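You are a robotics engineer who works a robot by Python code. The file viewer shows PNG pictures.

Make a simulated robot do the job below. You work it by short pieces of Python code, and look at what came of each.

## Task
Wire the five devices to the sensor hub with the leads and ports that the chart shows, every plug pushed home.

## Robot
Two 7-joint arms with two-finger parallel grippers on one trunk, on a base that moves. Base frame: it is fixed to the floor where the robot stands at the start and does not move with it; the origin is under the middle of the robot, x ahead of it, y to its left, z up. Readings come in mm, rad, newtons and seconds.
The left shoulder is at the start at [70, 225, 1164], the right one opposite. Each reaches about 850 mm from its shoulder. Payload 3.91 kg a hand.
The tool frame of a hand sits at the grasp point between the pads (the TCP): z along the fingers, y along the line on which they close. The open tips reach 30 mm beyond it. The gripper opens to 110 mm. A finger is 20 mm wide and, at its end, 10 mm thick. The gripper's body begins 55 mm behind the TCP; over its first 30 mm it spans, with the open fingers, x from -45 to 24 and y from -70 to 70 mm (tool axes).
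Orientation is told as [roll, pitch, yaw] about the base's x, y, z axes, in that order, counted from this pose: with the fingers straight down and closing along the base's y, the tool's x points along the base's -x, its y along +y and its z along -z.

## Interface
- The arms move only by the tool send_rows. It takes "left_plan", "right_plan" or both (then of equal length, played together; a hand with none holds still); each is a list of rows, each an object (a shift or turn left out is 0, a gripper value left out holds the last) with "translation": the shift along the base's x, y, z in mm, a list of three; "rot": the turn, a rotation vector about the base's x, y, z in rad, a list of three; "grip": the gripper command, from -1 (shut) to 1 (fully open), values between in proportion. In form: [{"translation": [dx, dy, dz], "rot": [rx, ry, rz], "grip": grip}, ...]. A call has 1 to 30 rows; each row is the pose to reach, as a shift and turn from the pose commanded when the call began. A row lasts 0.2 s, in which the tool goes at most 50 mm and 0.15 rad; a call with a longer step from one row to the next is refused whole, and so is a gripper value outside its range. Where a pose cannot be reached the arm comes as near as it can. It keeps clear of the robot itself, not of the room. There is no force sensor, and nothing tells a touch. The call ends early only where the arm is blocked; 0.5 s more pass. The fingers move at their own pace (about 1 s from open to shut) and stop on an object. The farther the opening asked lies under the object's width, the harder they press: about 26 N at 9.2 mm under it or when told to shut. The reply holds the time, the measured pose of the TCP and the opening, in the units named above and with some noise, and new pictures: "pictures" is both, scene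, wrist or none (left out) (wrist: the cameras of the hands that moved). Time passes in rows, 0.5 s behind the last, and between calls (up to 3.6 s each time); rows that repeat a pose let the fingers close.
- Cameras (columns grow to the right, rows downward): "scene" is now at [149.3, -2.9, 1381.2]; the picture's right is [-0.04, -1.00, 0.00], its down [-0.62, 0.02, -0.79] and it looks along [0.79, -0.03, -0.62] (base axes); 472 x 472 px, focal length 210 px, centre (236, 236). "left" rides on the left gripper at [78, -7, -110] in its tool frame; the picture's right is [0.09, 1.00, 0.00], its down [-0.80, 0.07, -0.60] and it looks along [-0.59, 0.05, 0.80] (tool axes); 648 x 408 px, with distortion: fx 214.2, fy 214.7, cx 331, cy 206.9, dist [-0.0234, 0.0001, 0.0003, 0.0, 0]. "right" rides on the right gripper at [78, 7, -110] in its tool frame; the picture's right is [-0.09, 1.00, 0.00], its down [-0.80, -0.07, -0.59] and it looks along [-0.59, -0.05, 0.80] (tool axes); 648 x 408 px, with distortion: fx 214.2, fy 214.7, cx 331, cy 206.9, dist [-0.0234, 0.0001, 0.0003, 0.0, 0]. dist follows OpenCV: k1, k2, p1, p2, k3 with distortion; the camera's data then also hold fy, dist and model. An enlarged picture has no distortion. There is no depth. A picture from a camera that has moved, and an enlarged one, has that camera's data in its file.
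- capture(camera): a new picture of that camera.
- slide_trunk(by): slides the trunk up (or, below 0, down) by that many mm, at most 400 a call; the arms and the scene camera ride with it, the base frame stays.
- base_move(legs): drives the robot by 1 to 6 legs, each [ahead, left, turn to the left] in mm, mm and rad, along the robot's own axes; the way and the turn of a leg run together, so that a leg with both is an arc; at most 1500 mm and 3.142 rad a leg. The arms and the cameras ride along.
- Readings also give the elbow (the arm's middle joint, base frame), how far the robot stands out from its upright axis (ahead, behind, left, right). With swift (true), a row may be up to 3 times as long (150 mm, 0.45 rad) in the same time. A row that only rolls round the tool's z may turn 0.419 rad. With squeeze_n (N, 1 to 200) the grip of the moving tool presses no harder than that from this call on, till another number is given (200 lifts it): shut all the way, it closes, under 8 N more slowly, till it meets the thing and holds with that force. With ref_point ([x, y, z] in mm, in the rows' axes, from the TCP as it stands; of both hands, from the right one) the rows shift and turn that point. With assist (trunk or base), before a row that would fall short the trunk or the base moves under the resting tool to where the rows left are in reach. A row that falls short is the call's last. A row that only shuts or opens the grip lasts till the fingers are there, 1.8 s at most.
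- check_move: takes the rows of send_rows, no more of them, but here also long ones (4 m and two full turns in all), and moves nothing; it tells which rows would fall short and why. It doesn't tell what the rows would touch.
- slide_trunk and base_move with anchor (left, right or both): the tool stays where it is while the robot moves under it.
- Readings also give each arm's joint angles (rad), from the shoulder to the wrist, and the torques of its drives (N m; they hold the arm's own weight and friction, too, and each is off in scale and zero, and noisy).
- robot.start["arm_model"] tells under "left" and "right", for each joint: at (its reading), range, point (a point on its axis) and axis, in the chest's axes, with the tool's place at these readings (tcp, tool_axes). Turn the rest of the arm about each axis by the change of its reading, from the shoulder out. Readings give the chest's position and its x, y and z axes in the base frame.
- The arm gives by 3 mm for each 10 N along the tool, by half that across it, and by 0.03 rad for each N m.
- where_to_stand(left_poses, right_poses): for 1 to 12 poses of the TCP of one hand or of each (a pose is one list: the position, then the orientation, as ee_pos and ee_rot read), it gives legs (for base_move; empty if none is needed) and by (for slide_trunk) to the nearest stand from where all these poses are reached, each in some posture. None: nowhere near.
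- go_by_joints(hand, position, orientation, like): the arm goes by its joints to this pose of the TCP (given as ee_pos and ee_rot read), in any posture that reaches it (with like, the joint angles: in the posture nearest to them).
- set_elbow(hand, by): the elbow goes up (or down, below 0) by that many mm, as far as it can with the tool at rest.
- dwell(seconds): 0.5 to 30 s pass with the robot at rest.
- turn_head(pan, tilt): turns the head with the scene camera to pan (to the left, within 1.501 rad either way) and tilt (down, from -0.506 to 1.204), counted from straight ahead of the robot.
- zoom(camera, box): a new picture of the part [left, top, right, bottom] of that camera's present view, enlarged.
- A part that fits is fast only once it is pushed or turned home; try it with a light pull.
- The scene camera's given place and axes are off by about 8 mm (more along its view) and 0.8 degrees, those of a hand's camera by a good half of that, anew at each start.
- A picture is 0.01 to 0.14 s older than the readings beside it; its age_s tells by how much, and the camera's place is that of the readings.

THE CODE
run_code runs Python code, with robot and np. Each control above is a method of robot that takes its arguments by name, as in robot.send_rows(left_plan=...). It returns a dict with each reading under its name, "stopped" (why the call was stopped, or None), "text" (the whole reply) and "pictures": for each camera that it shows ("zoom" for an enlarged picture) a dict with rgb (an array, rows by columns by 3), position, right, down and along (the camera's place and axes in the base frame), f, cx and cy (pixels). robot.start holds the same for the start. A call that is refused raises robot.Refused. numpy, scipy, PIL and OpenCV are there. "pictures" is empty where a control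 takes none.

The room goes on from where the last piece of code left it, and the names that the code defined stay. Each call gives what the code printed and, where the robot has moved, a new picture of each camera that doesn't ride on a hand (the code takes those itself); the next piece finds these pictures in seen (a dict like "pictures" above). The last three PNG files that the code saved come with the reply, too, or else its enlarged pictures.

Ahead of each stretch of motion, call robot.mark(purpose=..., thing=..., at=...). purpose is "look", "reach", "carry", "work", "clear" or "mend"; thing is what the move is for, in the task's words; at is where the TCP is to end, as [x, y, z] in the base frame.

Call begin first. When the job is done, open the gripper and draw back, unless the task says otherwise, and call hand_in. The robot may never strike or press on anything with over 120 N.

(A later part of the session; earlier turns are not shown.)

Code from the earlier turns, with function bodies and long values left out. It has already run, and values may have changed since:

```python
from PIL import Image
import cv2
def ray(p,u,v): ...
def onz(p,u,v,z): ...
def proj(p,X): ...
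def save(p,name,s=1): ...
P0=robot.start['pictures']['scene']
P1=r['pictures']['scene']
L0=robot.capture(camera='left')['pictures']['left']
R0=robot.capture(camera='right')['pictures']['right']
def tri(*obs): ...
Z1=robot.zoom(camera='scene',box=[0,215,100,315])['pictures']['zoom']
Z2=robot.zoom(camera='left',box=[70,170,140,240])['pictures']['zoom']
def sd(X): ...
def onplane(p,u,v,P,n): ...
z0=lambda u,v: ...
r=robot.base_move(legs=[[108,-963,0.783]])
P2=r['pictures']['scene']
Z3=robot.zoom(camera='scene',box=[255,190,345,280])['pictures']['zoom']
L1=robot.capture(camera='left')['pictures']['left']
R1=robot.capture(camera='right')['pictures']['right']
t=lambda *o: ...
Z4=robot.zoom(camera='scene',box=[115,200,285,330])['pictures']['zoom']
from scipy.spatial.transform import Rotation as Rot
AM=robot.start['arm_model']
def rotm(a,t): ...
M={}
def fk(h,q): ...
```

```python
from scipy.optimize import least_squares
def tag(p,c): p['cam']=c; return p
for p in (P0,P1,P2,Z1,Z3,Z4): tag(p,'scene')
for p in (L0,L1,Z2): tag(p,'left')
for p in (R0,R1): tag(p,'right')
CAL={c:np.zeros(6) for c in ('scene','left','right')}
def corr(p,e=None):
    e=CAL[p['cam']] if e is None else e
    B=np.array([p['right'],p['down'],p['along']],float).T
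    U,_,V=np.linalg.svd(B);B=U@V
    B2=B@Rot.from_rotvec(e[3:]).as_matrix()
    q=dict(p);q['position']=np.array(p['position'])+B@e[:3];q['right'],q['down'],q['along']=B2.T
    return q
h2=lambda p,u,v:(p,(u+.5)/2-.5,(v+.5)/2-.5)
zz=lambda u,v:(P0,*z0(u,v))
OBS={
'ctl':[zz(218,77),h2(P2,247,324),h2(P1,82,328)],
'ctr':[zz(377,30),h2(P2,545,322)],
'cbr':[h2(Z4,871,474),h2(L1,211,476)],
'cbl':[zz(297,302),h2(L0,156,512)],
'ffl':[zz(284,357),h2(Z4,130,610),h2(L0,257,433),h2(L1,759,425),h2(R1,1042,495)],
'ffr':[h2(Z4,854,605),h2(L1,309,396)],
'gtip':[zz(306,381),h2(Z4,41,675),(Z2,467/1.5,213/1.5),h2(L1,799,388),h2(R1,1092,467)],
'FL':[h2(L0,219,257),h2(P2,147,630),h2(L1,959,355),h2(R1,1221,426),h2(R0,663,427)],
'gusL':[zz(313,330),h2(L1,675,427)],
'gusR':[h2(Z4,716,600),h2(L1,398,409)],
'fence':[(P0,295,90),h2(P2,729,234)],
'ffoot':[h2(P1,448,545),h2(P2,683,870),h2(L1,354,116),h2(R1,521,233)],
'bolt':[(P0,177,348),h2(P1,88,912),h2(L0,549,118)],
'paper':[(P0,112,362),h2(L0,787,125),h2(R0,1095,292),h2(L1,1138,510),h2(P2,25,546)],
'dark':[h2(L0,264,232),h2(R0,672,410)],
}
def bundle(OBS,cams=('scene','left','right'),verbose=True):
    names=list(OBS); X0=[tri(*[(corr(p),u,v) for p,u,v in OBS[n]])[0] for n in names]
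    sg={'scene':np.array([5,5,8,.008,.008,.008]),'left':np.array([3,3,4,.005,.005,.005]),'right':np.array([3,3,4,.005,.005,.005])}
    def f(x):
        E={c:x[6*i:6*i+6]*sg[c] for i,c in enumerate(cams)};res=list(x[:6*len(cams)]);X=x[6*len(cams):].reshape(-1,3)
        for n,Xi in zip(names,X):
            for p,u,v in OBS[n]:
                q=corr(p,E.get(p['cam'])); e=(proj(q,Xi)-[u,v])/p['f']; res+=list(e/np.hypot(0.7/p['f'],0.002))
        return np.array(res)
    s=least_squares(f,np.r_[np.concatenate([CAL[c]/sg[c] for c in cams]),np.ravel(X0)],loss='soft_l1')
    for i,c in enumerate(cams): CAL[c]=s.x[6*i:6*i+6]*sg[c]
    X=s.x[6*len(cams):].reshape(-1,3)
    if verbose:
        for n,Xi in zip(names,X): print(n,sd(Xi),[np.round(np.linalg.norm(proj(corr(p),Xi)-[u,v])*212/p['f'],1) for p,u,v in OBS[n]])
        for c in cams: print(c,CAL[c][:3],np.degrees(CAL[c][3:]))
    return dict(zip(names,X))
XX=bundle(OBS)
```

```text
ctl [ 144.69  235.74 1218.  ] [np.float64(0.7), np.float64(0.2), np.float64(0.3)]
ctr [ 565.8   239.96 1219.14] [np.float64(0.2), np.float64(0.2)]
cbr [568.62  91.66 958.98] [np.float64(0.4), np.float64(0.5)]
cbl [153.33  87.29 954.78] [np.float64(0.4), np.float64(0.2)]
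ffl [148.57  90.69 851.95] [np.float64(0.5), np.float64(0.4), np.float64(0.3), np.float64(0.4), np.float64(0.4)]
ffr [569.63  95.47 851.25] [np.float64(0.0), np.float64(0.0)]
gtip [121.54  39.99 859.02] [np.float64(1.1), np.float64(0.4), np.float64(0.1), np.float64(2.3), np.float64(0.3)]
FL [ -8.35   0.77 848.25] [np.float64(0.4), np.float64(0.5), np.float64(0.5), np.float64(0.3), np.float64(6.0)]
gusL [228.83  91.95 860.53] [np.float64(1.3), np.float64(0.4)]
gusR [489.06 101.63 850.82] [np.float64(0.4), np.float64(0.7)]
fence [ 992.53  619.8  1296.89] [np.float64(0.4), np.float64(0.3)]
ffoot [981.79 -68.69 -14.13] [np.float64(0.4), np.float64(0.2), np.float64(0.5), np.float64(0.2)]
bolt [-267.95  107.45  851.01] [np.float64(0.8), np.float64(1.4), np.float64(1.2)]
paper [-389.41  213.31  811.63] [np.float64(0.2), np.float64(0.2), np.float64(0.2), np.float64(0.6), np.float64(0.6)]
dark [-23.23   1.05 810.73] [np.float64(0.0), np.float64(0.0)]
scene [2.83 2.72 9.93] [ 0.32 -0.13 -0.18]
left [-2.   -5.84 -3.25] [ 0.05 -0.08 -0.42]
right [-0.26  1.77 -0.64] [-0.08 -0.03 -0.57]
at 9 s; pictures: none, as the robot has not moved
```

```python
TH=np.radians(45.6); FL=XX['FL'].copy(); FL[2]=0
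ed=np.array([np.cos(TH),np.sin(TH),0]); es=np.array([np.sin(TH),-np.cos(TH),0]); ez=np.array([0,0,1.])
B=np.array([es,ed,ez]).T
def sd(X): return (np.array(X,float)-FL)@B
def W(s): return FL+B@np.array(s,float)
np.set_printoptions(precision=1,suppress=True)
for n in XX: print(n,sd(XX[n]))
def Z(o,z): return sd(onz(corr(o[0]),o[1],o[2],z))
def D(o,d): return sd(onplane(corr(o[0]),o[1],o[2],W([0,d,0]),ed))
def S(o,s): return sd(onplane(corr(o[0]),o[1],o[2],W([s,0,0]),es))
print('rail bottom',Z(h2(Z1,352,897),850),Z(h2(Z3,400,547),850)); 
dr=Z(h2(Z1,352,897),850)[1]; print('rail top',D(h2(Z1,330,877),dr),D(h2(Z3,400,523),Z(h2(Z3,400,547),850)[1]))
zr=862
print('rail back',Z(h2(Z1,105,870),zr))
for n,o in dict(LBbl=h2(Z1,352,658),LBfl=h2(Z1,488,662),LBfr=h2(Z1,622,520),GSbl=h2(Z1,603,406),GSfl=h2(Z1,727,408),hubfl=zz(222,239),VSfr=h2(Z3,322,510),PVfl=h2(Z3,386,508),PVfr=h2(Z3,545,508),PVbl=h2(Z3,359,432),TAfl=h2(Z3,611,507)).items(): print(n,Z(o,zr))
d1=Z(h2(Z1,488,662),zr)[1]; d2=Z(h2(Z3,386,508),zr)[1]
for n,o in dict(LBp=h2(Z1,507,512),LBtl=h2(Z1,348,470),GSp=h2(Z1,740,280),GStl=h2(Z1,622,226),h1=zz(231,219),h2=zz(244,212),hubtl=zz(221,205)).items(): print(n,D(o,d1))
for n,o in dict(VSp=h2(Z3,250,436),PVp=h2(Z3,478,435),TAp=h2(Z3,707,434),PVtl=h2(Z3,415,324),PVcap=h2(Z3,455,258)).items(): print(n,D(o,d2))
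for n,o in dict(bLtip=h2(Z1,608,793),bLtail=h2(Z1,706,678),pLtip=h2(Z1,234,594),yLtip=zz(29,255),oLtip=zz(37,276),bRtip=h2(Z3,564,627),bRtail=h2(Z3,443,627),bRsh=h2(Z3,541,627),yRtip=h2(Z3,388,262),oRtip=h2(Z3,358,338),pcable=h2(Z3,350,382),pR=h2(Z3,580,375),gRtail=h2(L1,35,340),gLtail=h2(Z4,128,674),gLsh=h2(Z4,56,674)).items(): print(n,Z(o,858.5))
print('foot back',Z(zz(199,307),852),'gusset back',Z(zz(230,287),852),'BL',Z(zz(0,265),850),'BR',Z(h2(Z3,682,235),850))
print('gus top',S(zz(254,183),236))
print('tape',Z((P0,145,285),811),Z((P0,135,265),860))
```

```text
ctl [ 155.5  233.4 1218. ]
ctr [ 576.6  233.2 1219.1]
cbr [577.9  84.9 959. ]
cbl [162.6  84.8 954.8]
ffl [157.9  88.3 851.9]
ffr [578.9  88.6 851.3]
gtip [130.3  37.9 859. ]
FL [  0.    0.  848.2]
gusL [238.1  88.7 860.5]
gusR [498.4  95.7 850.8]
fence [1007.3  608.5 1296.9]
ffoot [989.4 -79.8 -14.1]
bolt [-258.5  109.4  851. ]
paper [-378.8  216.5  811.6]
dark [-14.9   0.4 810.7]
rail bottom [ 22.  346.5 850. ] [720.3 348.5 850. ]
rail top [ 21.5 346.5 860.8] [718.5 348.5 862. ]
rail back [ 20.9 413.1 862. ]
LBbl [100.8 402.7 862. ]
LBfl [100.6 357.2 862. ]
LBfr [164.1 356.4 862. ]
GSbl [221.1 402.8 862. ]
GSfl [221.6 355.8 862. ]
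hubfl [348.3 357.6 862. ]
VSfr [688.7 358.  862. ]
PVfl [715.2 359.2 862. ]
PVfr [780.4 358.6 862. ]
PVbl [716.8 416.5 862. ]
TAfl [807.7 359.  862. ]
LBp [134.2 357.2 896.8]
LBtl [103.4 357.2 946.6]
GSp [255.7 357.2 896. ]
GStl [225.  357.2 945.6]
h1 [373.1 357.2 896.8]
h2 [415.9 357.2 895.5]
hubtl [338.1 357.2 940.5]
VSp [655.3 359.2 897.6]
PVp [746.9 359.2 897.5]
TAp [839.1 359.2 897.4]
PVtl [713.4 359.2 949. ]
PVcap [724.1 359.2 977.9]
bLtip [ 54.5 287.2 858.5]
bLtail [ 99.2 285.6 858.5]
pLtip [129.3 468.5 858.5]
yLtip [ 58.1 593.8 858.5]
oLtip [ 28.2 524.4 858.5]
bRtip [766.7 284.1 858.5]
bRtail [720.4 284.6 858.5]
bRsh [757.9 284.2 858.5]
yRtip [766.7 575.1 858.5]
oRtip [735.7 501.9 858.5]
pcable [723.6 463.1 858.5]
pR [828.9 468.2 858.5]
gRtail [796.4  42.3 858.5]
gLtail [175.9  37.9 858.5]
gLsh [136.8  38.3 858.5]
foot back [164.2 258.5 852. ] gusset back [243.8 255.1 852. ] BL [  7.9 616.7 850. ] BR [928.5 618.  850. ]
gus top [ 236.   221.6 1061.8]
tape [-204.1  378.7  811. ] [-195.5  435.7  860. ]
at 9 s; pictures: none, as the robot has not moved
```

```python
LAST=r
def chestT(r): 
    C=np.array(r['chest axes']).T;U,_,V=np.linalg.svd(C);return U@V,np.array(r['chest position'])
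def spheres(h,q):
    P,A,tcp,Rt,Ts=fk(h,q); sg=1 if h=='left' else -1
    L=[(P[0],62,'sh'),(P[1],62,'sh')]
    for t in (.3,.5,.7,.85): L.append((P[1]+(P[3]-P[1])*t,52,'ua'))
    L+= [(P[3]+A[3]*k,48,'el') for k in (-15,15)]
    for t in (.17,.34,.5,.66,.82): L.append((P[3]+(P[4]-P[3])*t,42,'fa'))
    L+= [(P[4]+A[4]*k,46,'j5') for k in (-14,14)]
    L+= [((P[4]+P[5])/2,42,'w')]
    L+= [(P[5]+A[5]*k,40,'j6') for k in (-18,18)]
    L+= [(tcp+Rt@[0,0,-135],47,'fl')]
    for y in (-55,-20,20,55): L+=[(tcp+Rt@[-8,y,-95],32,'body')]
    for y in (-58,-30,0,30,58):
        for x in (-32,11): L+=[(tcp+Rt@[x,y,-67],14,'body')]
    for y in (-10,10): L+=[(tcp+Rt@[88,y-7*sg,-118],22,'cam')]
    L+=[(tcp+Rt@[60,-7*sg,-140],16,'cam')]
    return np.array([l[0] for l in L]),np.array([l[1] for l in L],float),[l[2] for l in L]
def overlay(p,r,name,s=2):
    p=corr(p); im=cv2.resize(p['rgb'],None,fx=s,fy=s,interpolation=cv2.INTER_CUBIC).copy()
    Rc,tc=chestT(r)
    for h in M:
        C,Rr,N=spheres(h,np.array(r[h+'_joint angles'])); C=C@Rc.T+tc
        for c,rr in zip(C,Rr):
            v=c-p['position'];dist=np.linalg.norm(v);v/=dist
            if v@p['along']<0.35 or dist<rr*1.3: continue
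            a=np.cross(v,[0,0,1.]);a/=np.linalg.norm(a);b=np.cross(v,a);al=np.arcsin(rr/dist);t=np.linspace(0,6.283,40)[:,None]
            uv=proj(p,p['position']+v*np.cos(al)+np.sin(al)*(a*np.cos(t)+b*np.sin(t)))
            cv2.polylines(im,[(uv*s).astype(np.int32)],True,(0,255,0),1)
    Image.fromarray(im).save(name)
overlay(P2,r,'a.png'); overlay(P1,robot.start,'b.png')
for h in M:
    Rc,tc=chestT(r);P,A,tcp,Rt,_=fk(h,np.array(r[h+'_joint angles']));print(Rc@tcp+tc-r[h+'_ee_pos'],Rc@P[3]+tc-r[h+'_elbow'])
```

```text
[-1.4 -2.2  1. ] [ 4.5 -0.  -0.4]
[-1.9 -3.6 -0.1] [ 1.8 -4.   1.6]
at 9 s; pictures: a.png, b.png
```

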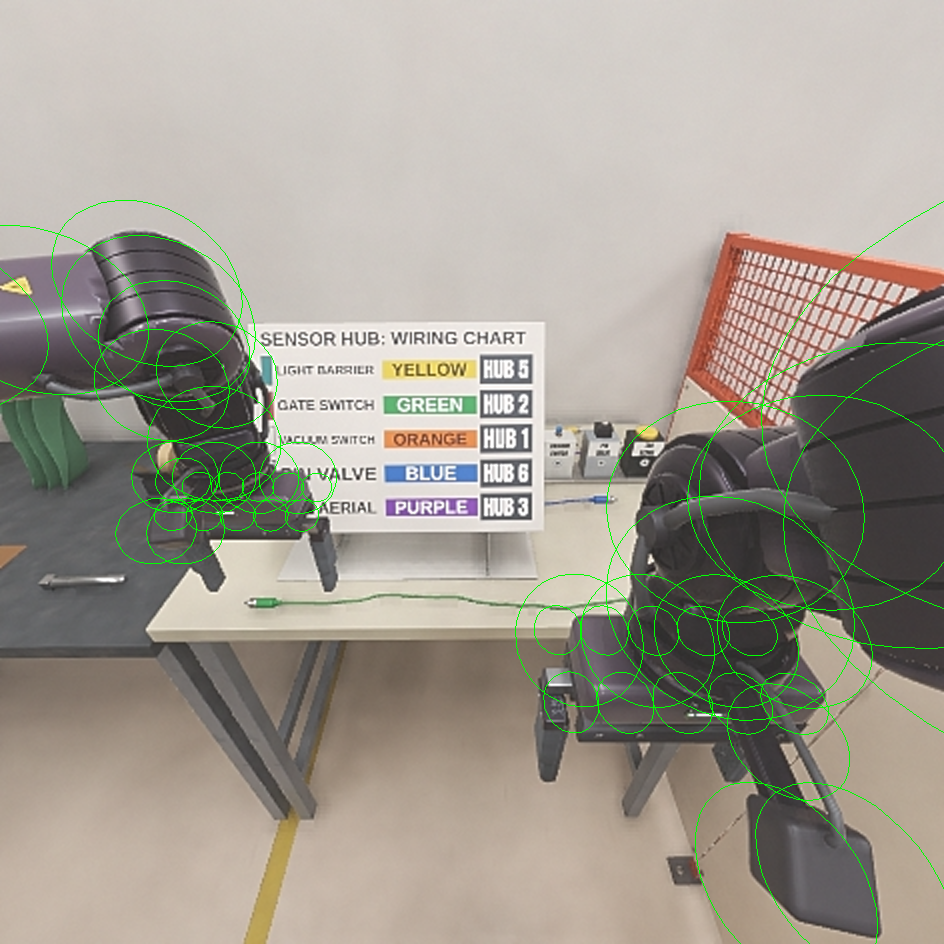

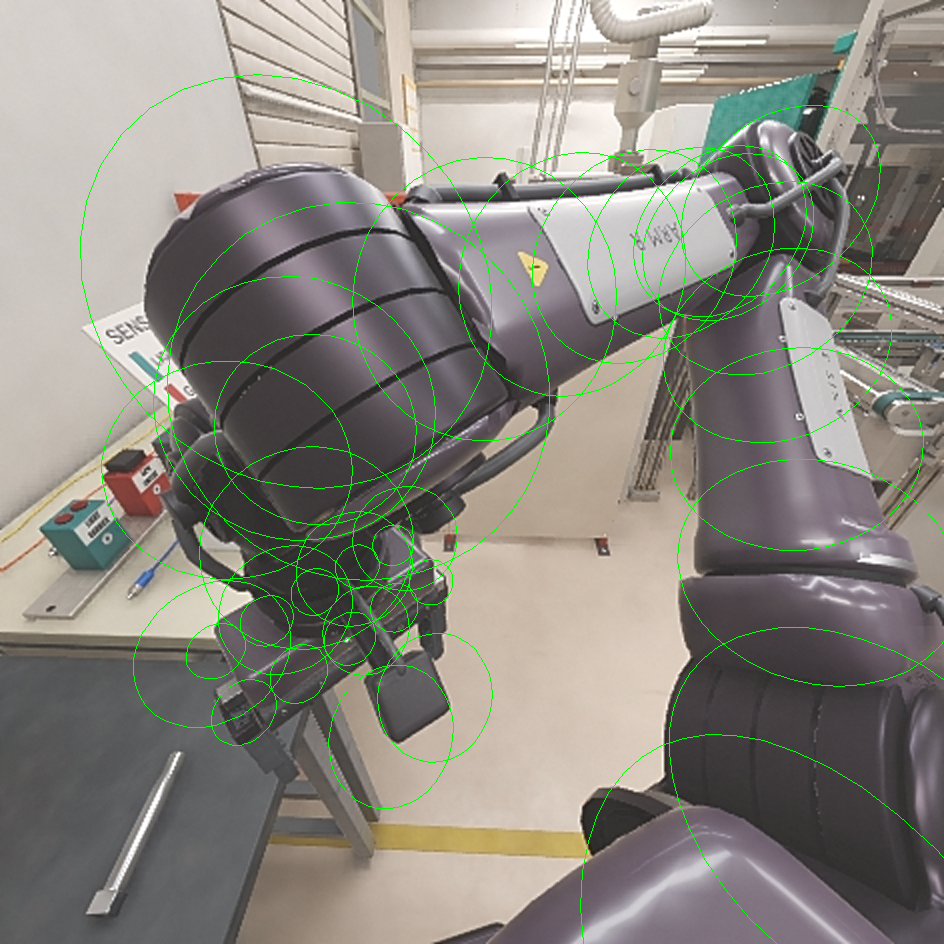

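```python
print('skirting',Z(h2(R1,700,426),0),Z(h2(R1,1000,404),0),'legs',Z(h2(R1,563,270),0),Z(h2(R1,874,242),0),Z(h2(R1,902,238),0),Z(h2(R1,593,420),0),Z(h2(P2,307,815),0),Z(h2(P2,632,812),0))
Z5=robot.zoom(camera='right',box=[260,190,430,240])['pictures']['zoom'];tag(Z5,'right');save(Z5,'a.png',2)
def sdbox(P,lo,hi):
    c=(np.array(lo)+hi)/2;e=(np.array(hi)-lo)/2;q=np.abs(P-c)-e
    return np.linalg.norm(np.maximum(q,0),axis=1)+np.minimum(q.max(1),0)
bu=np.array([0,148,262.]);bl=np.linalg.norm(bu);bu/=bl;bn=np.cross([1,0,0],bu);BR_=np.array([[1,0,0],bu,bn]).T
gu=np.array([0,-52,313.]);gl=np.linalg.norm(gu);gu/=gl;GR_=np.array([[1,0,0],gu,np.cross([1,0,0],gu)]).T
ENV=dict(wall=640)
def envd(P):
    o={}
    o['chart']=sdbox((P-[0,85,957])@BR_,[156,0,-6],[579,bl,0])
    Q=(P-[0,257,852])@GR_
    o['gus']=np.minimum(sdbox(Q,[235,0,0],[241,gl,70]),sdbox(Q,[495,0,0],[501,gl,70]))
    o['dev']=np.min([sdbox(P,[100,358,850],[168,418,952]),sdbox(P,[222,358,850],[290,418,948]),sdbox(P,[232,364,850],[280,410,968]),sdbox(P,[338,358,850],[610,418,943]),sdbox(P,[620,358,850],[875,418,950]),sdbox(P,[645,375,850],[665,395,978]),sdbox(P,[728,368,850],[768,408,984]),sdbox(P,[812,362,850],[866,412,960])],0)
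    o['bench']=sdbox(P,[-1500,0,815],[935,617,850])
    o['fence']=sdbox(P,[985,-900,0],[1030,620,1300])
    o['wall']=ENV['wall']-P[:,1]
    return o
def baseT(b): # b = s,d,heading rel. to the bench's depth axis, chest z ; chest -> bench
    a=np.pi/2+b[2];R=np.array([[np.cos(a),-np.sin(a),0],[np.sin(a),np.cos(a),0],[0,0,1]]);return R,np.array([b[0],b[1],b[3]])+R@[3,0,0]
def toolR(psi,roll=0,pitch=0):
    # psi: azimuth of the camera side (deg); pitch>0: wrist leans to the camera side; roll>0: wrist leans to tool +y
    x=np.array([np.cos(np.radians(psi)),np.sin(np.radians(psi)),0]);z=np.array([0,0,-1.]);y=np.cross(z,x)
    return np.array([x,y,z]).T@rotm([1,0,0],np.radians(roll))@rotm([0,1,0],-np.radians(pitch))
def clear(h,q,b,detail=False):
    R,t=baseT(b);C,Rr,N=spheres(h,q);P=C@R.T+t;o=envd(P)
    if detail: return {k:(round(float((v-Rr).min())),N[int((v-Rr).argmin())]) for k,v in o.items()}
    return {k:v-Rr for k,v in o.items()}
MARG=dict(chart=30,gus=12,dev=0,bench=10,fence=50,wall=-20)
def resid(h,q,b,pos,Rd,qref=None,wq=0.3):
    R,t=baseT(b);P,A,tcp,Rt,_=fk(h,q);m=M[h]
    e=[R@tcp+t-pos,200*Rot.from_matrix(R@Rt@Rd.T).as_rotvec()]
    cl=clear(h,q,b); e+=[0.4*np.maximum(0,MARG[k]-cl[k]) for k in ('chart','fence')]
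    e+=[30*np.maximum(0,np.maximum(m['rng'][:,0]+.15-q,q-m['rng'][:,1]+.15))]
    if qref is not None: e+=[wq*(q-qref)]
    return np.concatenate(e)
def ik(h,b,pos,Rd,q0,qref=None,wq=.3):
    m=M[h];q0=np.clip(q0,m['rng'][:,0]+1e-3,m['rng'][:,1]-1e-3)
    s=least_squares(lambda q:resid(h,q,b,np.array(pos,float),Rd,qref,wq),q0,bounds=(m['rng'][:,0],m['rng'][:,1]),max_nfev=40)
    return s.x,np.linalg.norm(s.fun[:6]),s.cost
def ikm(h,b,pos,Rd,n=6):
    best=None
    for q0 in ([2.0,.9,-2.1,1.2,-.6,0,2.4],[2.0,.9,-2.1,1.2,-.6,0,-2.4],[1.5,.8,-1.7,1.2,-.8,0,0],[1.2,1.3,-1.6,1.2,-.3,0,2.],[1.2,1.3,-1.6,1.2,-.3,0,-2.],[1.2,.2,-.5,.8,-.3,-1.2,0])[:n]:
        s=ik(h,b,pos,Rd,np.array(q0,float))
        if best is None or s[2]<best[2]: best=s
    return best
import time;t0=time.time()
np.set_printoptions(precision=2,suppress=True)
for h,b,ss in [('right',[600,-230,.7,1440],[416,542,584,655,747,839]),('left',[300,-230,-.7,1440],[134,256,373,458,584])]:
    for s_ in ss:
        q,e,c=ikm(h,b,[s_,317,920],toolR(-90),2);print(h,s_,q,round(e,1),round(c,1),clear(h,q,b,True))
print(time.time()-t0)
```

```text
skirting [538.1 615.8   0. ] [-498.2  614.7    0. ] legs [895.3  26.8   0. ] [41.  30.3 -0. ] [-32.5  26.2   0. ] [912.5 554.7   0. ] [34.1 36.6  0. ] [898.2  33.4   0. ]
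right 416 [ 1.22  0.44 -1.89  0.99 -1.01 -0.01  2.86] 3.3 25.6 {'chart': (18, 'fa'), 'gus': (53, 'cam'), 'dev': (32, 'body'), 'bench': (124, 'body'), 'fence': (231, 'sh'), 'wall': (259, 'j5')}
right 542 [ 1.26  0.82 -2.01  1.39 -0.88 -0.09  2.85] 0.0 0.0 {'chart': (32, 'fa'), 'gus': (2, 'cam'), 'dev': (29, 'body'), 'bench': (123, 'body'), 'fence': (180, 'el'), 'wall': (257, 'j5')}
right 584 [ 1.3   0.92 -2.1   1.47 -0.82 -0.09  2.83] 0.0 0.0 {'chart': (32, 'j5'), 'gus': (44, 'cam'), 'dev': (14, 'body'), 'bench': (123, 'body'), 'fence': (156, 'el'), 'wall': (257, 'j5')}
right 655 [ 1.32  1.11 -2.17  1.56 -0.75 -0.1   2.72] 0.0 0.0 {'chart': (62, 'j5'), 'gus': (104, 'body'), 'dev': (10, 'body'), 'bench': (123, 'body'), 'fence': (114, 'el'), 'wall': (257, 'j5')}
right 747 [ 1.32  1.33 -2.22  1.6  -0.68 -0.08  2.52] 0.0 0.0 {'chart': (135, 'j5'), 'gus': (181, 'body'), 'dev': (5, 'body'), 'bench': (123, 'body'), 'fence': (79, 'el'), 'wall': (261, 'j5')}
right 839 [ 1.38  1.5  -2.35  1.55 -0.6   0.    2.33] 0.0 0.0 {'chart': (215, 'j5'), 'gus': (266, 'body'), 'dev': (9, 'body'), 'bench': (123, 'body'), 'fence': (50, 'fa'), 'wall': (268, 'j5')}
left 134 [ 1.31  1.37 -2.22  1.59 -0.67 -0.07  2.48] 0.0 0.0 {'chart': (34, 'j5'), 'gus': (62, 'cam'), 'dev': (22, 'body'), 'bench': (123, 'body'), 'fence': (710, 'sh'), 'wall': (262, 'j5')}
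left 256 [ 1.36  1.07 -2.21  1.55 -0.74 -0.09  2.75] 0.0 0.0 {'chart': (30, 'fa'), 'gus': (-10, 'cam'), 'dev': (10, 'body'), 'bench': (123, 'body'), 'fence': (642, 'body'), 'wall': (258, 'j5')}
left 373 [ 1.25  0.78 -1.99  1.35 -0.9  -0.09  2.86] 0.3 0.6 {'chart': (28, 'fa'), 'gus': (81, 'body'), 'dev': (28, 'body'), 'bench': (123, 'body'), 'fence': (525, 'body'), 'wall': (257, 'j5')}
left 458 [ 1.23  0.53 -1.91  1.09 -0.99 -0.03  2.87] 2.0 11.1 {'chart': (21, 'fa'), 'gus': (-1, 'cam'), 'dev': (31, 'body'), 'bench': (124, 'body'), 'fence': (441, 'body'), 'wall': (258, 'j5')}
left 584 [ 1.11 -0.06 -1.03  0.03 -1.06 -0.5   2.1 ] 11.2 290.3 {'chart': (-8, 'fa'), 'gus': (53, 'cam'), 'dev': (17, 'body'), 'bench': (131, 'body'), 'fence': (319, 'body'), 'wall': (248, 'j5')}
3.010342597961426
at 9 s; pictures: a.png
```

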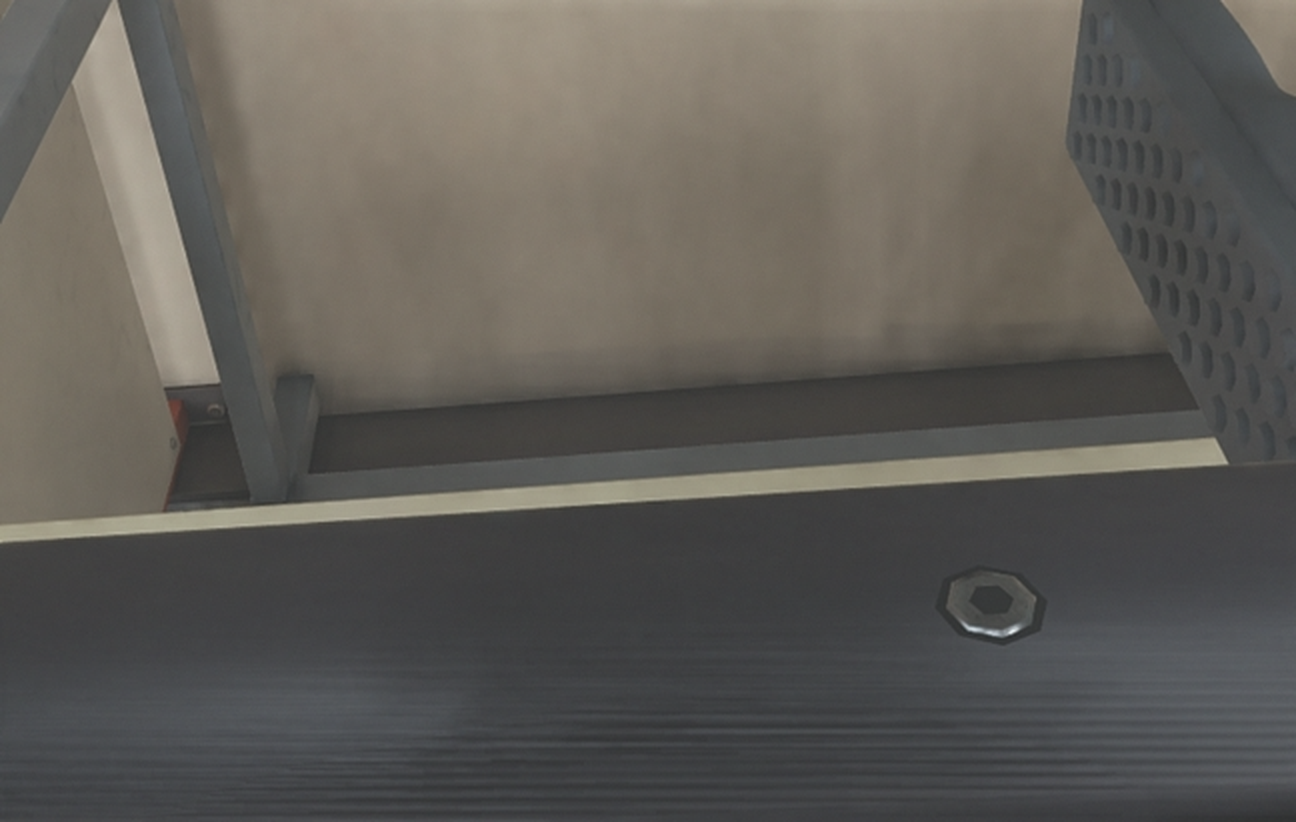

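```python
ENV['wall']=626
def envd(P):
    o={}
    o['chart']=sdbox((P-[0,85,957])@BR_,[156,0,-6],[579,bl,0])
    Q=(P-[0,257,852])@GR_
    o['gus']=np.minimum(sdbox(Q,[235,0,0],[241,gl,70]),sdbox(Q,[495,0,0],[501,gl,70]))
    o['dev']=np.min([sdbox(P,[100,358,850],[168,405,952]),sdbox(P,[222,358,850],[290,405,948]),sdbox(P,[232,364,850],[280,400,968]),sdbox(P,[338,358,850],[610,405,943]),sdbox(P,[620,358,850],[875,405,950]),sdbox(P,[645,372,850],[665,392,978]),sdbox(P,[728,366,850],[768,400,984]),sdbox(P,[812,360,850],[866,405,960])],0)
    o['bench']=sdbox(P,[-1500,0,815],[935,617,850])
    o['fence']=sdbox(P,[985,-900,0],[1030,620,1300])
    o['wall']=ENV['wall']-P[:,1]
    return o
def show(h,b,name,pos,R,n=6):
    q,e,c=ikm(h,b,pos,R,n);cl=clear(h,q,b,True);print(h,name,q,round(e,1),round(c,1),{k:v for k,v in cl.items() if v[0]<60});return q
for b in ([580,-210,.7,1440],[600,-200,.9,1440],[470,-140,0,1440]):
    print(b)
    for n,pos,R in [('blue',[735,284,882],toolR(180)),('green',[810,40,882],toolR(180)),('pur',[806,468,882],toolR(180)),('ora',[704,502,882],toolR(180)),('h2',[416,317,920],toolR(-90)),('h5',[542,317,920],toolR(-90)),('PV',[747,317,920],toolR(-90)),('TA',[839,317,920],toolR(-90))]:
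        show('right',b,n,pos,R,3)
    b2=b[:3]+[1280]; show('right',b2,'yel',[735,570,882],toolR(180,-12),3);show('right',b2,'pur',[806,468,882],toolR(180),3)
print(toolR(180,-12))
```

```text
[580, -210, 0.7, 1440]
right blue [ 1.17  1.3  -2.24  1.65 -0.52 -0.17 -2.15] 0.0 0.0 {'dev': (-5, 'body')}
right green [ 0.67  1.39 -2.4   2.03  0.18 -0.6  -2.4 ] 0.0 0.0 {'fence': (51, 'fa')}
right pur [ 1.06  1.05 -2.15  0.81 -0.58  0.41 -2.38] 0.0 0.0 {'dev': (-13, 'body')}
right ora [ 1.09  0.76 -2.19  0.55 -0.66  0.51 -2.28] 0.0 0.0 {'dev': (18, 'body'), 'wall': (37, 'body')}
right h2 [ 1.16  0.54 -1.78  1.14 -1.04 -0.15  2.87] 0.5 0.8 {'chart': (28, 'fa'), 'gus': (54, 'cam'), 'dev': (31, 'body')}
right h5 [ 0.53  0.87 -0.92  1.42 -1.22 -0.54  2.51] 0.0 0.0 {'chart': (51, 'fa'), 'gus': (2, 'cam'), 'dev': (29, 'body')}
right PV [ 1.3   1.4  -2.23  1.66 -0.66 -0.11  2.49] 0.0 0.0 {'dev': (3, 'body')}
right TA [ 1.25  1.57 -2.24  1.59 -0.58 -0.02  2.28] 0.0 0.0 {'dev': (8, 'body'), 'fence': (53, 'fa')}
right yel [ 0.51  0.79  0.25  0.8  -1.2  -1.05  2.85] 0.0 0.0 {'wall': (-10, 'body')}
right pur [ 1.85  1.38 -2.43  1.25 -1.03  0.23 -2.54] 1.4 3.7 {'dev': (-13, 'body'), 'fence': (44, 'el')}
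[600, -200, 0.9, 1440]
right blue [ 1.09  1.49 -2.3   1.74 -0.37 -0.19 -2.11] 0.0 0.0 {'dev': (-5, 'body')}
right green [ 0.42  1.3  -2.37  2.    0.45 -0.64 -2.32] 0.0 0.0 {}
right pur [-0.13  0.83  0.44  0.76 -1.12 -0.65  2.85] 0.0 0.0 {'dev': (-13, 'body')}
right ora [ 0.2   0.77  0.26  0.63 -1.05 -0.8   2.85] 0.0 0.0 {'dev': (18, 'body'), 'wall': (37, 'body')}
right h2 [ 0.91  0.81 -1.42  1.3  -1.11 -0.33  2.85] 0.0 0.0 {'chart': (39, 'fa'), 'gus': (54, 'cam'), 'dev': (31, 'body')}
right h5 [ 0.97  1.17 -1.7   1.63 -0.89 -0.26  2.85] 0.0 0.0 {'chart': (43, 'j5'), 'gus': (2, 'cam'), 'dev': (29, 'body')}
right PV [ 1.2   1.63 -2.25  1.76 -0.54 -0.14  2.51] 0.0 0.0 {'dev': (3, 'body')}
right TA [ 1.09  1.76 -2.27  1.67 -0.4  -0.01  2.34] 0.0 0.0 {'dev': (8, 'body'), 'fence': (59, 'body')}
right yel [ 1.59  1.48 -2.14  1.15 -0.9   0.09 -2.49] 0.0 0.0 {'wall': (-10, 'body')}
right pur [ 0.43  1.76 -1.18  1.43 -0.86  0.27 -2.43] 0.0 0.0 {'dev': (-13, 'body'), 'fence': (50, 'el')}
[470, -140, 0, 1440]
right blue [ 1.23  0.72 -2.12  1.42 -0.77 -0.15 -2.43] 0.0 0.0 {'dev': (-5, 'body'), 'fence': (59, 'el')}
right green [-0.83  0.63  0.14  1.92 -0.85 -0.84  2.67] 0.0 0.0 {'fence': (50, 'el')}
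right pur [ 0.87  0.16  0.13  0.18  0.   -1.06  1.37] 1.1 0.6 {'dev': (-13, 'body')}
right ora [ 0.91  0.01  0.01  0.14  0.   -1.01  1.56] 15.9 127.3 {'dev': (4, 'body'), 'wall': (52, 'body')}
right h2 [ 1.27 -0.17 -2.14  0.93 -0.99  0.07  2.77] 6.2 90.3 {'chart': (8, 'fa'), 'gus': (52, 'cam'), 'dev': (34, 'body')}
right h5 [ 0.78  0.31 -1.19  1.17 -1.3  -0.7   2.18] 0.0 0.0 {'chart': (37, 'fa'), 'gus': (2, 'cam'), 'dev': (29, 'body')}
right PV [ 1.37  0.72 -2.19  1.42 -0.81 -0.05  2.31] 0.0 0.0 {'dev': (3, 'body')}
right TA [ 1.35  0.87 -2.17  1.33 -0.79  0.03  2.08] 0.0 0.0 {'dev': (8, 'body'), 'fence': (50, 'el')}
right yel [ 1.18  0.18 -0.45  0.18 -0.82 -0.91  2.4 ] 0.0 0.0 {'wall': (-10, 'body')}
right pur [ 1.58  0.48 -2.29  0.87 -0.99  0.45 -2.62] 0.0 0.0 {'dev': (-13, 'body')}
[[-1.    0.    0.  ]
 [ 0.    0.98  0.21]
 [ 0.    0.21 -0.98]]
at 9 s; pictures: none, as the robot has not moved
```

```python
R0T=np.diag([-1.,1,-1])
def rpy(Rb): return Rot.from_matrix(B@Rb@R0T.T).as_euler('xyz')
def pose(r,h): return sd(r[h+'_ee_pos']), B.T@Rot.from_euler('xyz',r[h+'_ee_rot']).as_matrix()@R0T
def bstate(r):
    x,y,a=r['robot x, y, heading'];p=sd([x,y,0]);return np.array([p[0],p[1],a-TH,r['chest position'][2]])
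print(bstate(r))
w=robot.where_to_stand(right_poses=[list(W([735,575,882]))+list(rpy(toolR(180)))],left_poses=[list(W([160,468,882]))+list(rpy(toolR(0)))]);print(w)
w=robot.where_to_stand(right_poses=[list(W([735,575,882]))+list(rpy(toolR(180)))]);print(w)
w=robot.where_to_stand(left_poses=[list(W([360,600,882]))+list(rpy(toolR(0)))]);print(w)
r=robot.turn_head(pan=0.0,tilt=1.2);P3=tag(r['pictures']['scene'],'scene');save(P3,'a.png',2);print(P3['position'])
```

```text
[ 461.23 -538.36   -0.01 1163.1 ]
{'stopped': None, 'text': 'legs: [[525.0, 0.0, 0.0]]\nby: 100.0', 'legs': [[525.0, 0.0, 0.0]], 'by': 100.0, 'pictures': {}}
{'stopped': None, 'text': 'legs: [[450.0, -75.0, 0.0], [0.0, 0.0, 0.262]]\nby: -100.0', 'legs': [[450.0, -75.0, 0.0], [0.0, 0.0, 0.262]], 'by': -100.0, 'pictures': {}}
{'stopped': None, 'text': 'legs: [[525.0, 0.0, 0.0], [0.0, 0.0, -0.524]]\nby: 200.0', 'legs': [[525.0, 0.0, 0.0], [0.0, 0.0, -0.524]], 'by': 200.0, 'pictures': {}}
[ 536.7 -756.  1338.6]
at 10 s; pictures: scene, a.png
```

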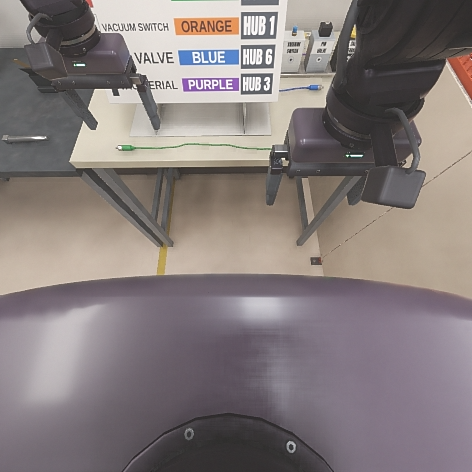

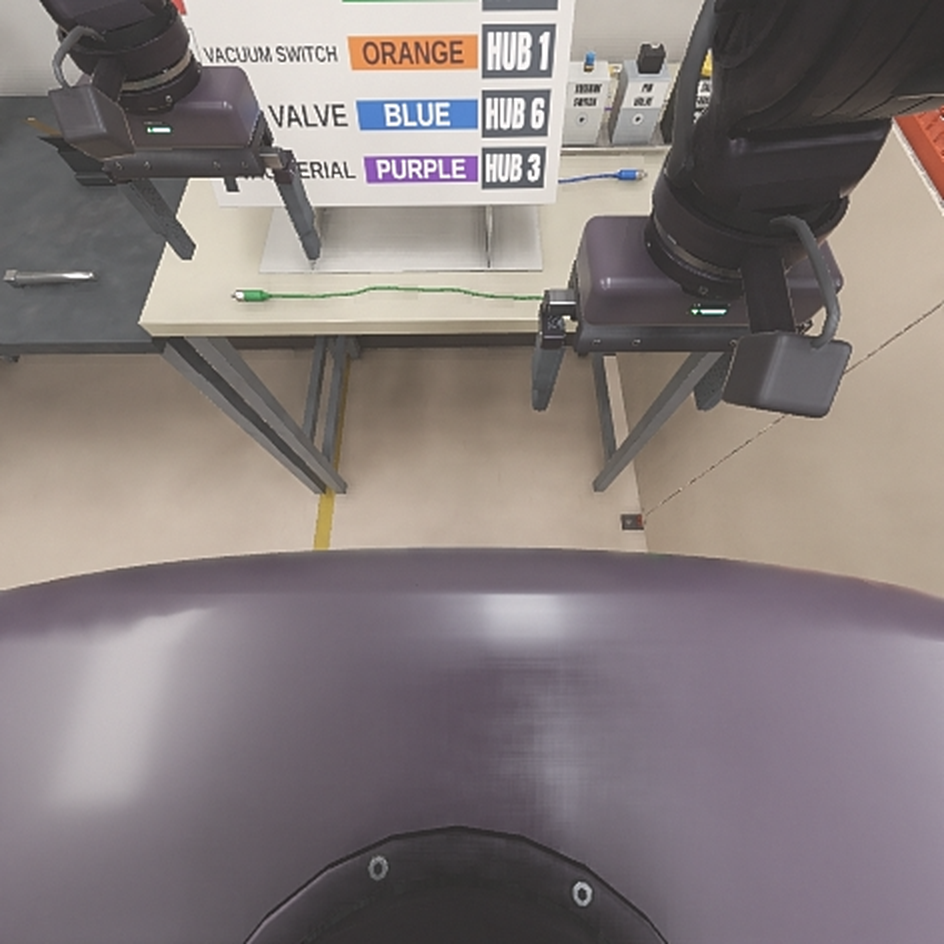

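```python
def resid(h,q,b,pos,Rd,qref=None,wq=0.3):
    R,t=baseT(b);P,A,tcp,Rt,_=fk(h,q);m=M[h]
    e=[R@tcp+t-pos,200*Rot.from_matrix(R@Rt@Rd.T).as_rotvec()]
    cl=clear(h,q,b); e+=[0.1*np.maximum(0,MARG[k]-cl[k]) for k in ('chart','fence')]
    e+=[10*np.maximum(0,np.maximum(m['rng'][:,0]+.25-q,q-m['rng'][:,1]+.25))]
    if qref is not None: e+=[wq*(q-qref)]
    return np.concatenate(e)
MARG.update(chart=55,fence=70)
SEEDS=([.5,.6,-.2,1.2,-.6,-.9,1.],[.8,.4,-1.2,1.2,-1.2,-.7,2.2],[.3,.3,0,1.4,-.2,-.9,0])
def ikn(h,b,pos,Rd):
    best=None
    for q0 in SEEDS:
        s=ik(h,b,pos,Rd,np.array(q0,float))
        if s[0][6]>-1.9 and (best is None or s[2]<best[2]): best=s
    return best or s
def show(h,b,name,pos,R):
    q,e,c=ikn(h,b,pos,R);cl=clear(h,q,b,True);print(h,name,q,round(e,1),round(c,1),{k:v for k,v in cl.items() if v[0]<60});return q
for b in ([465,-60,0,1440],[400,-60,0,1440]):
    print(b)
    for n,pos,R in [('blue',[735,284,882],toolR(180)),('pur',[806,468,882],toolR(180)),('ora',[704,502,882],toolR(180)),('h2',[416,317,920],toolR(-90)),('h5',[542,317,920],toolR(-90)),('h6',[584,317,920],toolR(-90)),('VS',[655,317,920],toolR(-90)),('PV',[747,317,920],toolR(-90)),('TA',[839,317,920],toolR(-90))]:
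        show('right',b,n,pos,R)
    for n,pos,R in [('blue',[86,286,882],toolR(0)),('pur',[161,468,882],toolR(0)),('ora',[60,524,882],toolR(0)),('LB',[134,317,920],toolR(-90)),('GS',[256,317,920],toolR(-90)),('h1',[373,317,920],toolR(-90)),('h3',[458,317,920],toolR(-90)),('h6',[584,317,920],toolR(-90))]:
        show('left',b,n,pos,R)
    b2=b[:3]+[1300]; show('right',b2,'yel',[735,570,882],toolR(180,-12));show('left',b2,'ora',[60,524,882],toolR(0));show('left',b2,'yel',[90,594,882],toolR(0))
b=[465,-60,0,1440]
show('left',[560,-60,0,1440],'h6',[584,317,920],toolR(-90));show('left',[560,-60,0,1440],'blue',[86,286,882],toolR(0));show('left',[500,-100,-.4,1440],'h6',[584,317,920],toolR(-90));show('left',[500,-100,-.4,1440],'blue',[86,286,882],toolR(0))
```

```text
[465, -60, 0, 1440]
right blue [-0.18  0.34  0.02  1.6  -1.16 -1.2   2.75] 0.0 0.0 {'dev': (-5, 'body')}
right pur [ 0.36  0.19  0.18  0.95 -0.45 -1.32  1.78] 0.0 0.0 {'dev': (-13, 'body')}
right ora [ 0.49  0.11 -0.06  0.82 -0.45 -1.28  2.  ] 0.0 0.0 {'dev': (18, 'body'), 'wall': (37, 'body')}
right h2 [ 1.19 -0.02 -1.99  1.27 -1.07 -0.24  2.88] 0.6 5.4 {'chart': (38, 'fa'), 'gus': (54, 'cam'), 'dev': (31, 'body')}
right h5 [ 0.89  0.46 -1.55  1.52 -1.22 -0.58  2.52] 0.0 0.0 {'chart': (56, 'fa'), 'gus': (2, 'cam'), 'dev': (29, 'body')}
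right h6 [ 0.82  0.58 -1.46  1.58 -1.22 -0.61  2.42] 0.0 0.0 {'chart': (58, 'cam'), 'gus': (44, 'cam'), 'dev': (11, 'body')}
right VS [-0.09  0.05  0.06  1.63 -1.22 -1.51  1.16] 0.0 0.0 {'dev': (9, 'body')}
right PV [-0.13 -0.    0.35  1.66 -1.01 -1.52  0.67] 0.0 0.0 {'dev': (3, 'body')}
right TA [-0.04  0.02  0.6   1.57 -1.01 -1.53  0.41] 0.1 0.6 {'dev': (8, 'body'), 'fence': (59, 'body')}
left blue [-0.17  0.4   0.27  1.47 -1.21 -1.12  2.53] 0.0 0.0 {'chart': (55, 'fa'), 'gus': (57, 'cam'), 'dev': (0, 'body')}
left pur [ 0.74  0.52 -0.9   0.76 -1.11 -0.56  3.  ] 1.6 31.4 {'chart': (10, 'fa'), 'dev': (-10, 'body')}
left ora [ 0.93  0.31  0.01  0.03 -0.31 -0.97  1.57] 0.9 19.8 {'chart': (19, 'el'), 'dev': (52, 'body'), 'wall': (15, 'body')}
left LB [ 0.23  0.94 -0.64  1.58 -1.22 -0.62  1.75] 0.1 0.1 {'chart': (52, 'fa'), 'dev': (22, 'body')}
left GS [ 1.47  0.62 -2.39  1.72 -0.71 -0.2   2.62] 0.5 4.7 {'chart': (37, 'fa'), 'gus': (-9, 'cam'), 'dev': (10, 'body')}
left h1 [ 1.33  0.36 -2.17  1.61 -0.89 -0.25  2.8 ] 0.4 2.3 {'chart': (42, 'fa'), 'dev': (28, 'body')}
left h3 [ 1.23  0.15 -2.03  1.43 -1.02 -0.27  2.86] 0.4 3.2 {'chart': (42, 'fa'), 'gus': (-2, 'cam'), 'dev': (31, 'body')}
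left h6 [ 1.17 -0.27 -2.04  1.   -1.07 -0.14  2.9 ] 1.0 14.8 {'chart': (29, 'fa'), 'gus': (58, 'cam'), 'dev': (10, 'body')}
right yel [ 0.7   0.31 -0.18  0.93 -1.14 -1.18  2.69] 0.0 0.0 {'wall': (-10, 'body')}
left ora [ 1.13  0.64 -1.14  0.62 -1.36 -0.32  3.  ] 2.2 29.7 {'chart': (9, 'ua'), 'dev': (50, 'body'), 'wall': (17, 'body')}
left yel [ 1.    0.13  0.22  0.38  0.57 -1.36  0.79] 0.2 101.5 {'chart': (-40, 'ua'), 'gus': (-8, 'ua'), 'wall': (-55, 'body')}
[400, -60, 0, 1440]
right blue [-0.24 -0.1   0.36  1.68  0.05 -1.42  1.14] 0.0 0.0 {'chart': (55, 'fa'), 'dev': (-5, 'body')}
right pur [ 0.42  0.25  0.27  0.83 -0.39 -1.29  1.59] 0.0 0.0 {'dev': (-13, 'body')}
right ora [ 0.7   0.33 -0.38  0.55 -0.92 -0.94  2.49] 0.0 0.0 {'dev': (18, 'body'), 'wall': (37, 'body')}
right h2 [ 1.23  0.17 -2.04  1.45 -1.01 -0.27  2.85] 0.4 3.0 {'chart': (42, 'fa'), 'gus': (54, 'cam'), 'dev': (31, 'body')}
right h5 [ 0.73  0.64 -1.33  1.6  -1.24 -0.65  2.33] 0.1 0.5 {'chart': (47, 'fa'), 'gus': (2, 'cam'), 'dev': (29, 'body')}
right h6 [ 0.67  0.75 -1.26  1.63 -1.22 -0.63  2.23] 0.0 0.0 {'chart': (58, 'cam'), 'gus': (44, 'cam'), 'dev': (11, 'body')}
right VS [-0.1   0.03  0.27  1.63 -1.22 -1.51  0.95] 0.0 0.0 {'dev': (9, 'body')}
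right PV [-0.05  0.03  0.54  1.57 -1.16 -1.52  0.62] 0.0 0.0 {'dev': (3, 'body')}
right TA [ 0.04  0.14  0.71  1.41 -1.13 -1.49  0.41] 0.1 0.6 {'dev': (8, 'body'), 'fence': (59, 'body')}
left blue [-0.17  0.43  0.06  1.55 -1.21 -1.11  2.75] 0.0 0.0 {'gus': (57, 'cam'), 'dev': (0, 'body')}
left pur [ 0.67  0.4  -0.73  0.81 -1.11 -0.78  3.  ] 0.7 7.5 {'chart': (35, 'el'), 'dev': (-9, 'body')}
left ora [ 0.96  0.26 -0.42  0.03 -0.73 -0.79  2.18] 0.2 6.6 {'chart': (29, 'el'), 'dev': (52, 'body'), 'wall': (15, 'body')}
left LB [ 0.54  0.93 -1.1   1.64 -1.16 -0.57  2.02] 0.0 0.0 {'chart': (58, 'cam'), 'dev': (22, 'body')}
left GS [ 1.42  0.46 -2.32  1.68 -0.78 -0.21  2.76] 0.4 2.7 {'chart': (41, 'j5'), 'gus': (-10, 'cam'), 'dev': (10, 'body')}
left h1 [ 1.24  0.21 -2.05  1.48 -1.   -0.27  2.84] 0.4 2.8 {'chart': (42, 'fa'), 'dev': (28, 'body')}
left h3 [ 1.19 -0.05 -2.    1.24 -1.06 -0.23  2.89] 0.6 6.0 {'chart': (38, 'fa'), 'gus': (-2, 'cam'), 'dev': (31, 'body')}
left h6 [ 0.92 -0.4  -1.61  0.66 -1.16 -0.52  2.52] 8.8 113.2 {'chart': (-5, 'fa'), 'gus': (49, 'cam'), 'dev': (16, 'body')}
right yel [ 0.75  0.43 -0.22  0.84 -1.16 -1.05  2.65] 0.0 0.0 {'wall': (-10, 'body')}
left ora [ 0.94  0.51 -0.61  0.69 -1.47 -0.79  3.  ] 1.9 9.8 {'chart': (39, 'ua'), 'dev': (53, 'body'), 'wall': (14, 'body')}
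left yel [ 1.05  0.26 -0.17  0.3  -0.92 -1.22  2.32] 1.3 50.1 {'chart': (-8, 'ua'), 'wall': (-54, 'body')}
left h6 [ 1.2   0.06 -2.01  1.35 -1.05 -0.25  2.87] 0.5 4.2 {'chart': (40, 'fa'), 'gus': (58, 'cam'), 'dev': (10, 'body')}
left blue [-0.07  0.92 -0.19  1.28 -1.11 -0.55  2.76] 0.1 0.1 {'chart': (50, 'fa'), 'gus': (57, 'cam'), 'dev': (0, 'body')}
left h6 [ 1.05  0.42 -1.71  1.41 -1.13 -0.41  2.91] 0.1 1.3 {'chart': (51, 'el'), 'gus': (58, 'cam'), 'dev': (11, 'body')}
left blue [-0.66  0.68  0.5   1.44 -1.1  -0.61  2.75] 0.0 0.0 {'chart': (55, 'fa'), 'gus': (57, 'cam'), 'dev': (0, 'body')}
at 10 s; pictures: none, as the robot has not moved
```

```python
r=LAST=r
qa=np.array(r['right_joint angles']); bgoal=[465,-100,0,1440]
qg,e,c=ik('right',bgoal,[735,284,1010],toolR(180),np.array([0.,.3,0.1,1.7,-.3,-1.5,1.6]),np.array([0.,.3,0.1,1.7,-.3,-1.5,1.6]),1.)
print(qg,e,clear('right',qg,bgoal,True))
for t in np.linspace(0,1,11):
    q=qa+(qg-qa)*t;P,A,tcp,Rt,_=fk('right',q)
    al=Rt@[-.59,-.05,.8]
    print(round(t,1),'tcp',tcp,'z',Rt[:,2],'x',Rt[:,0],'camdir',al,'el',P[3],{k:v for k,v in clear('right',q,[461,-538,0,1440],True).items() if v[0]<100})
```

```text
[-0.18 -0.07  0.19  1.98 -0.15 -1.79  1.52] 0.020657750474472356 {'chart': (83, 'cam'), 'gus': (139, 'cam'), 'dev': (82, 'body'), 'bench': (213, 'body'), 'fence': (192, 'j6'), 'wall': (255, 'body')}
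0.0 tcp [ 279.57 -111.43  -72.7 ] z [ 0.01  0.   -1.  ] x [-1.   -0.   -0.01] camdir [ 0.59 -0.05 -0.8 ] el [ 230.57 -405.45  176.08] {}
0.1 tcp [294.71 -28.92 -80.99] z [ 0.07  0.25 -0.97] x [-0.96  0.27  0.  ] camdir [ 0.61 -0.01 -0.79] el [ 279.06 -386.4   138.44] {}
0.2 tcp [295.76  56.41 -62.71] z [ 0.07  0.55 -0.83] x [-0.81  0.52  0.27] camdir [ 0.51  0.1  -0.85] el [ 316.91 -366.92   86.39] {}
0.3 tcp [301.4  123.45 -14.1 ] z [ 0.08  0.81 -0.58] x [-0.44  0.55  0.71] camdir [ 0.28  0.32 -0.9 ] el [ 339.9  -347.18   23.43] {}
0.4 tcp [333.86 153.46  50.14] z [ 0.17  0.95 -0.25] x [0.16 0.23 0.96] camdir [-0.    0.64 -0.76] el [ 345.06 -327.3   -45.76] {}
0.5 tcp [403.44 136.2   97.62] z [0.39 0.92 0.01] x [ 0.69 -0.3   0.66] camdir [-0.12  0.93 -0.34] el [ 330.9  -307.37 -115.79] {}
0.6 tcp [496.34  73.7   91.69] z [0.68 0.73 0.08] x [ 0.73 -0.67 -0.12] camdir [0.12 0.97 0.19] el [ 297.61 -287.45 -181.  ] {}
0.7 tcp [575.37 -19.94  11.72] z [ 0.89  0.44 -0.1 ] x [ 0.18 -0.55 -0.82] camdir [0.63 0.64 0.43] el [ 247.01 -267.57 -235.95] {}
0.8 tcp [ 595.9  -122.74 -131.61] z [ 0.86  0.17 -0.48] x [-0.49  0.04 -0.87] camdir [0.99 0.06 0.13] el [ 182.5  -247.73 -275.89] {}
0.9 tcp [ 529.48 -211.71 -296.88] z [ 0.53 -0.   -0.85] x [-0.59  0.71 -0.38] camdir [ 0.75 -0.46 -0.47] el [ 108.76 -227.89 -297.22] {}
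1.0 tcp [ 381.   -270.   -430.01] z [ 0. -0. -1.] x [ 0.  1. -0.] camdir [-0.05 -0.59 -0.8 ] el [  31.42 -208.04 -297.8 ] {}
at 10 s; pictures: none, as the robot has not moved
```

```python
from scipy.spatial.transform import Slerp
CMD={}; LOG=[]
def upd(r,sync=()):
    global LAST
    LAST=r; LOG.append({k:v for k,v in r.items() if k not in('pictures','text')})
    for h in sync: CMD[h]=pose(r,h)
    if r.get('stopped'): print('STOPPED',r['stopped'])
    ex=[l for l in r['text'].split('\n') if not l.startswith(('clock','left_','right_','trunk travel','robot x','stands out','chest','head pan'))]
    if ex: print('EXTRA',ex)
    return r
def ang(R):
    x=R[:,0];z=R[:,2];return np.array([np.degrees(np.arctan2(x[1],x[0])),np.degrees(np.arcsin(-z[0])),np.degrees(np.arcsin(-z[1]))])
def st(h,r=None):
    r=r or LAST;p,R=pose(r,h);q=np.array(r[h+'_joint angles']);b=bstate(r)
    print(h,'tcp',p.round(1),'psi/lean s/lean d',ang(R).round(1),'w',r[h+'_gripper_width'],'q',q,'el',sd(r[h+'_elbow']).round(),'b',b,{k:v for k,v in clear(h,q,b,True).items() if v[0]<70})
def path(h,wps,v=40,w=.13,n=None,ease=True):
    # wps: list of (pos,R); smooth polyline, returns sampled poses
    ps=[CMD[h][0]]+[np.array(x[0],float) for x in wps];Rs=[CMD[h][1]]+[x[1] for x in wps]
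    L=[max(np.linalg.norm(ps[i+1]-ps[i])/v,Rot.from_matrix(Rs[i+1]@Rs[i].T).magnitude()/w,1e-3) for i in range(len(wps))]
    T=np.r_[0,np.cumsum(L)]
    if n is None: n=int(np.ceil(T[-1]))+(2 if ease and T[-1]>1.5 else 0)
    wt=np.ones(n)
    if ease and n>=4: wt[[0,-1]]=.35;wt[[1,-2]]=.75
    u=np.minimum(np.cumsum(wt)/wt.sum()*T[-1],T[-1]);sl=Slerp(T,Rot.from_matrix(Rs));ps=np.array(ps)
    return [(np.array([np.interp(t,T,ps[:,k]) for k in range(3)]),sl(t).as_matrix()) for t in u]
def rows(h,poses,grip=None):
    p0,R0_=CMD[h];out=[]
    for i,(p,R) in enumerate(poses):
        d=dict(translation=[float(x) for x in B@(p-p0)],rot=[float(x) for x in B@Rot.from_matrix(R@R0_.T).as_rotvec()])
        g=grip[i] if isinstance(grip,(list,np.ndarray)) else grip
        if g is not None: d['grip']=float(g)
        out.append(d)
    return out
def play(h,poses,grip=None,**kw):
    for i in range(0,len(poses),30):
        ch=poses[i:i+30];g=grip[i:i+30] if isinstance(grip,(list,np.ndarray)) else grip
        r=robot.send_rows(**{h+'_plan':rows(h,ch,g)},**kw);CMD[h]=ch[-1];upd(r)
        e=np.linalg.norm(pose(r,h)[0]-CMD[h][0])
        if r.get('stopped') or e>8: print('OFF',e);st(h);raise RuntimeError('move fell short')
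    return r
def mv(h,wps,grip=None,v=40,w=.13,n=None,**kw): return play(h,path(h,wps,v,w,n),grip,**kw)
def G(wd): return wd/55-1
def cap(c):
    p=tag(robot.capture(camera=c)['pictures'][c],c);p['r']=LAST;return p
def zoom(c,box):
    p=tag(robot.zoom(camera=c,box=[int(round(x)) for x in box])['pictures']['zoom'],c);p['r']=LAST;return p
robot.mark(purpose='reach',thing='right plug of the blue lead',at=list(W([735,284,882])))
upd(robot.slide_trunk(by=275),('left','right'));st('left');st('right')
p,R=CMD['right']
r=play('right',[(p,rotm([0,0,1],-t)@R) for t in np.linspace(0,3.1,9)[1:]])
st('right');R2=cap('right');save(R2,'a.png',2)
```

```text
left tcp [ 257.2  -71.1 1339.7] psi/lean s/lean d [-90.9   0.    0.1] w 109.9 q [ 2.4   0.7  -2.11  1.83 -1.47  0.59  2.56] el [  58. -290. 1604.] b [ 461.3  -538.29   -0.01 1436.9 ] {}
right tcp [ 577.5 -252.5 1362.5] psi/lean s/lean d [-90.9   0.    0.1] w 110.1 q [ 2.39  0.71 -1.57  2.38 -1.46  0.81 -2.99] el [ 871. -311. 1614.] b [ 461.3  -538.29   -0.01 1436.9 ] {}
EXTRA ["right joints allow a turn about the tool's z of: [2.793, -3.142]"]
right tcp [ 577.1 -254.4 1363. ] psi/lean s/lean d [91.6 -0.2  0.1] w 110.1 q [ 2.58  0.7  -1.76  2.4  -1.29  0.86  0.13] el [ 869. -343. 1641.] b [ 461.3  -538.29   -0.01 1437.8 ] {}
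at 17 s; pictures: scene, a.png
```

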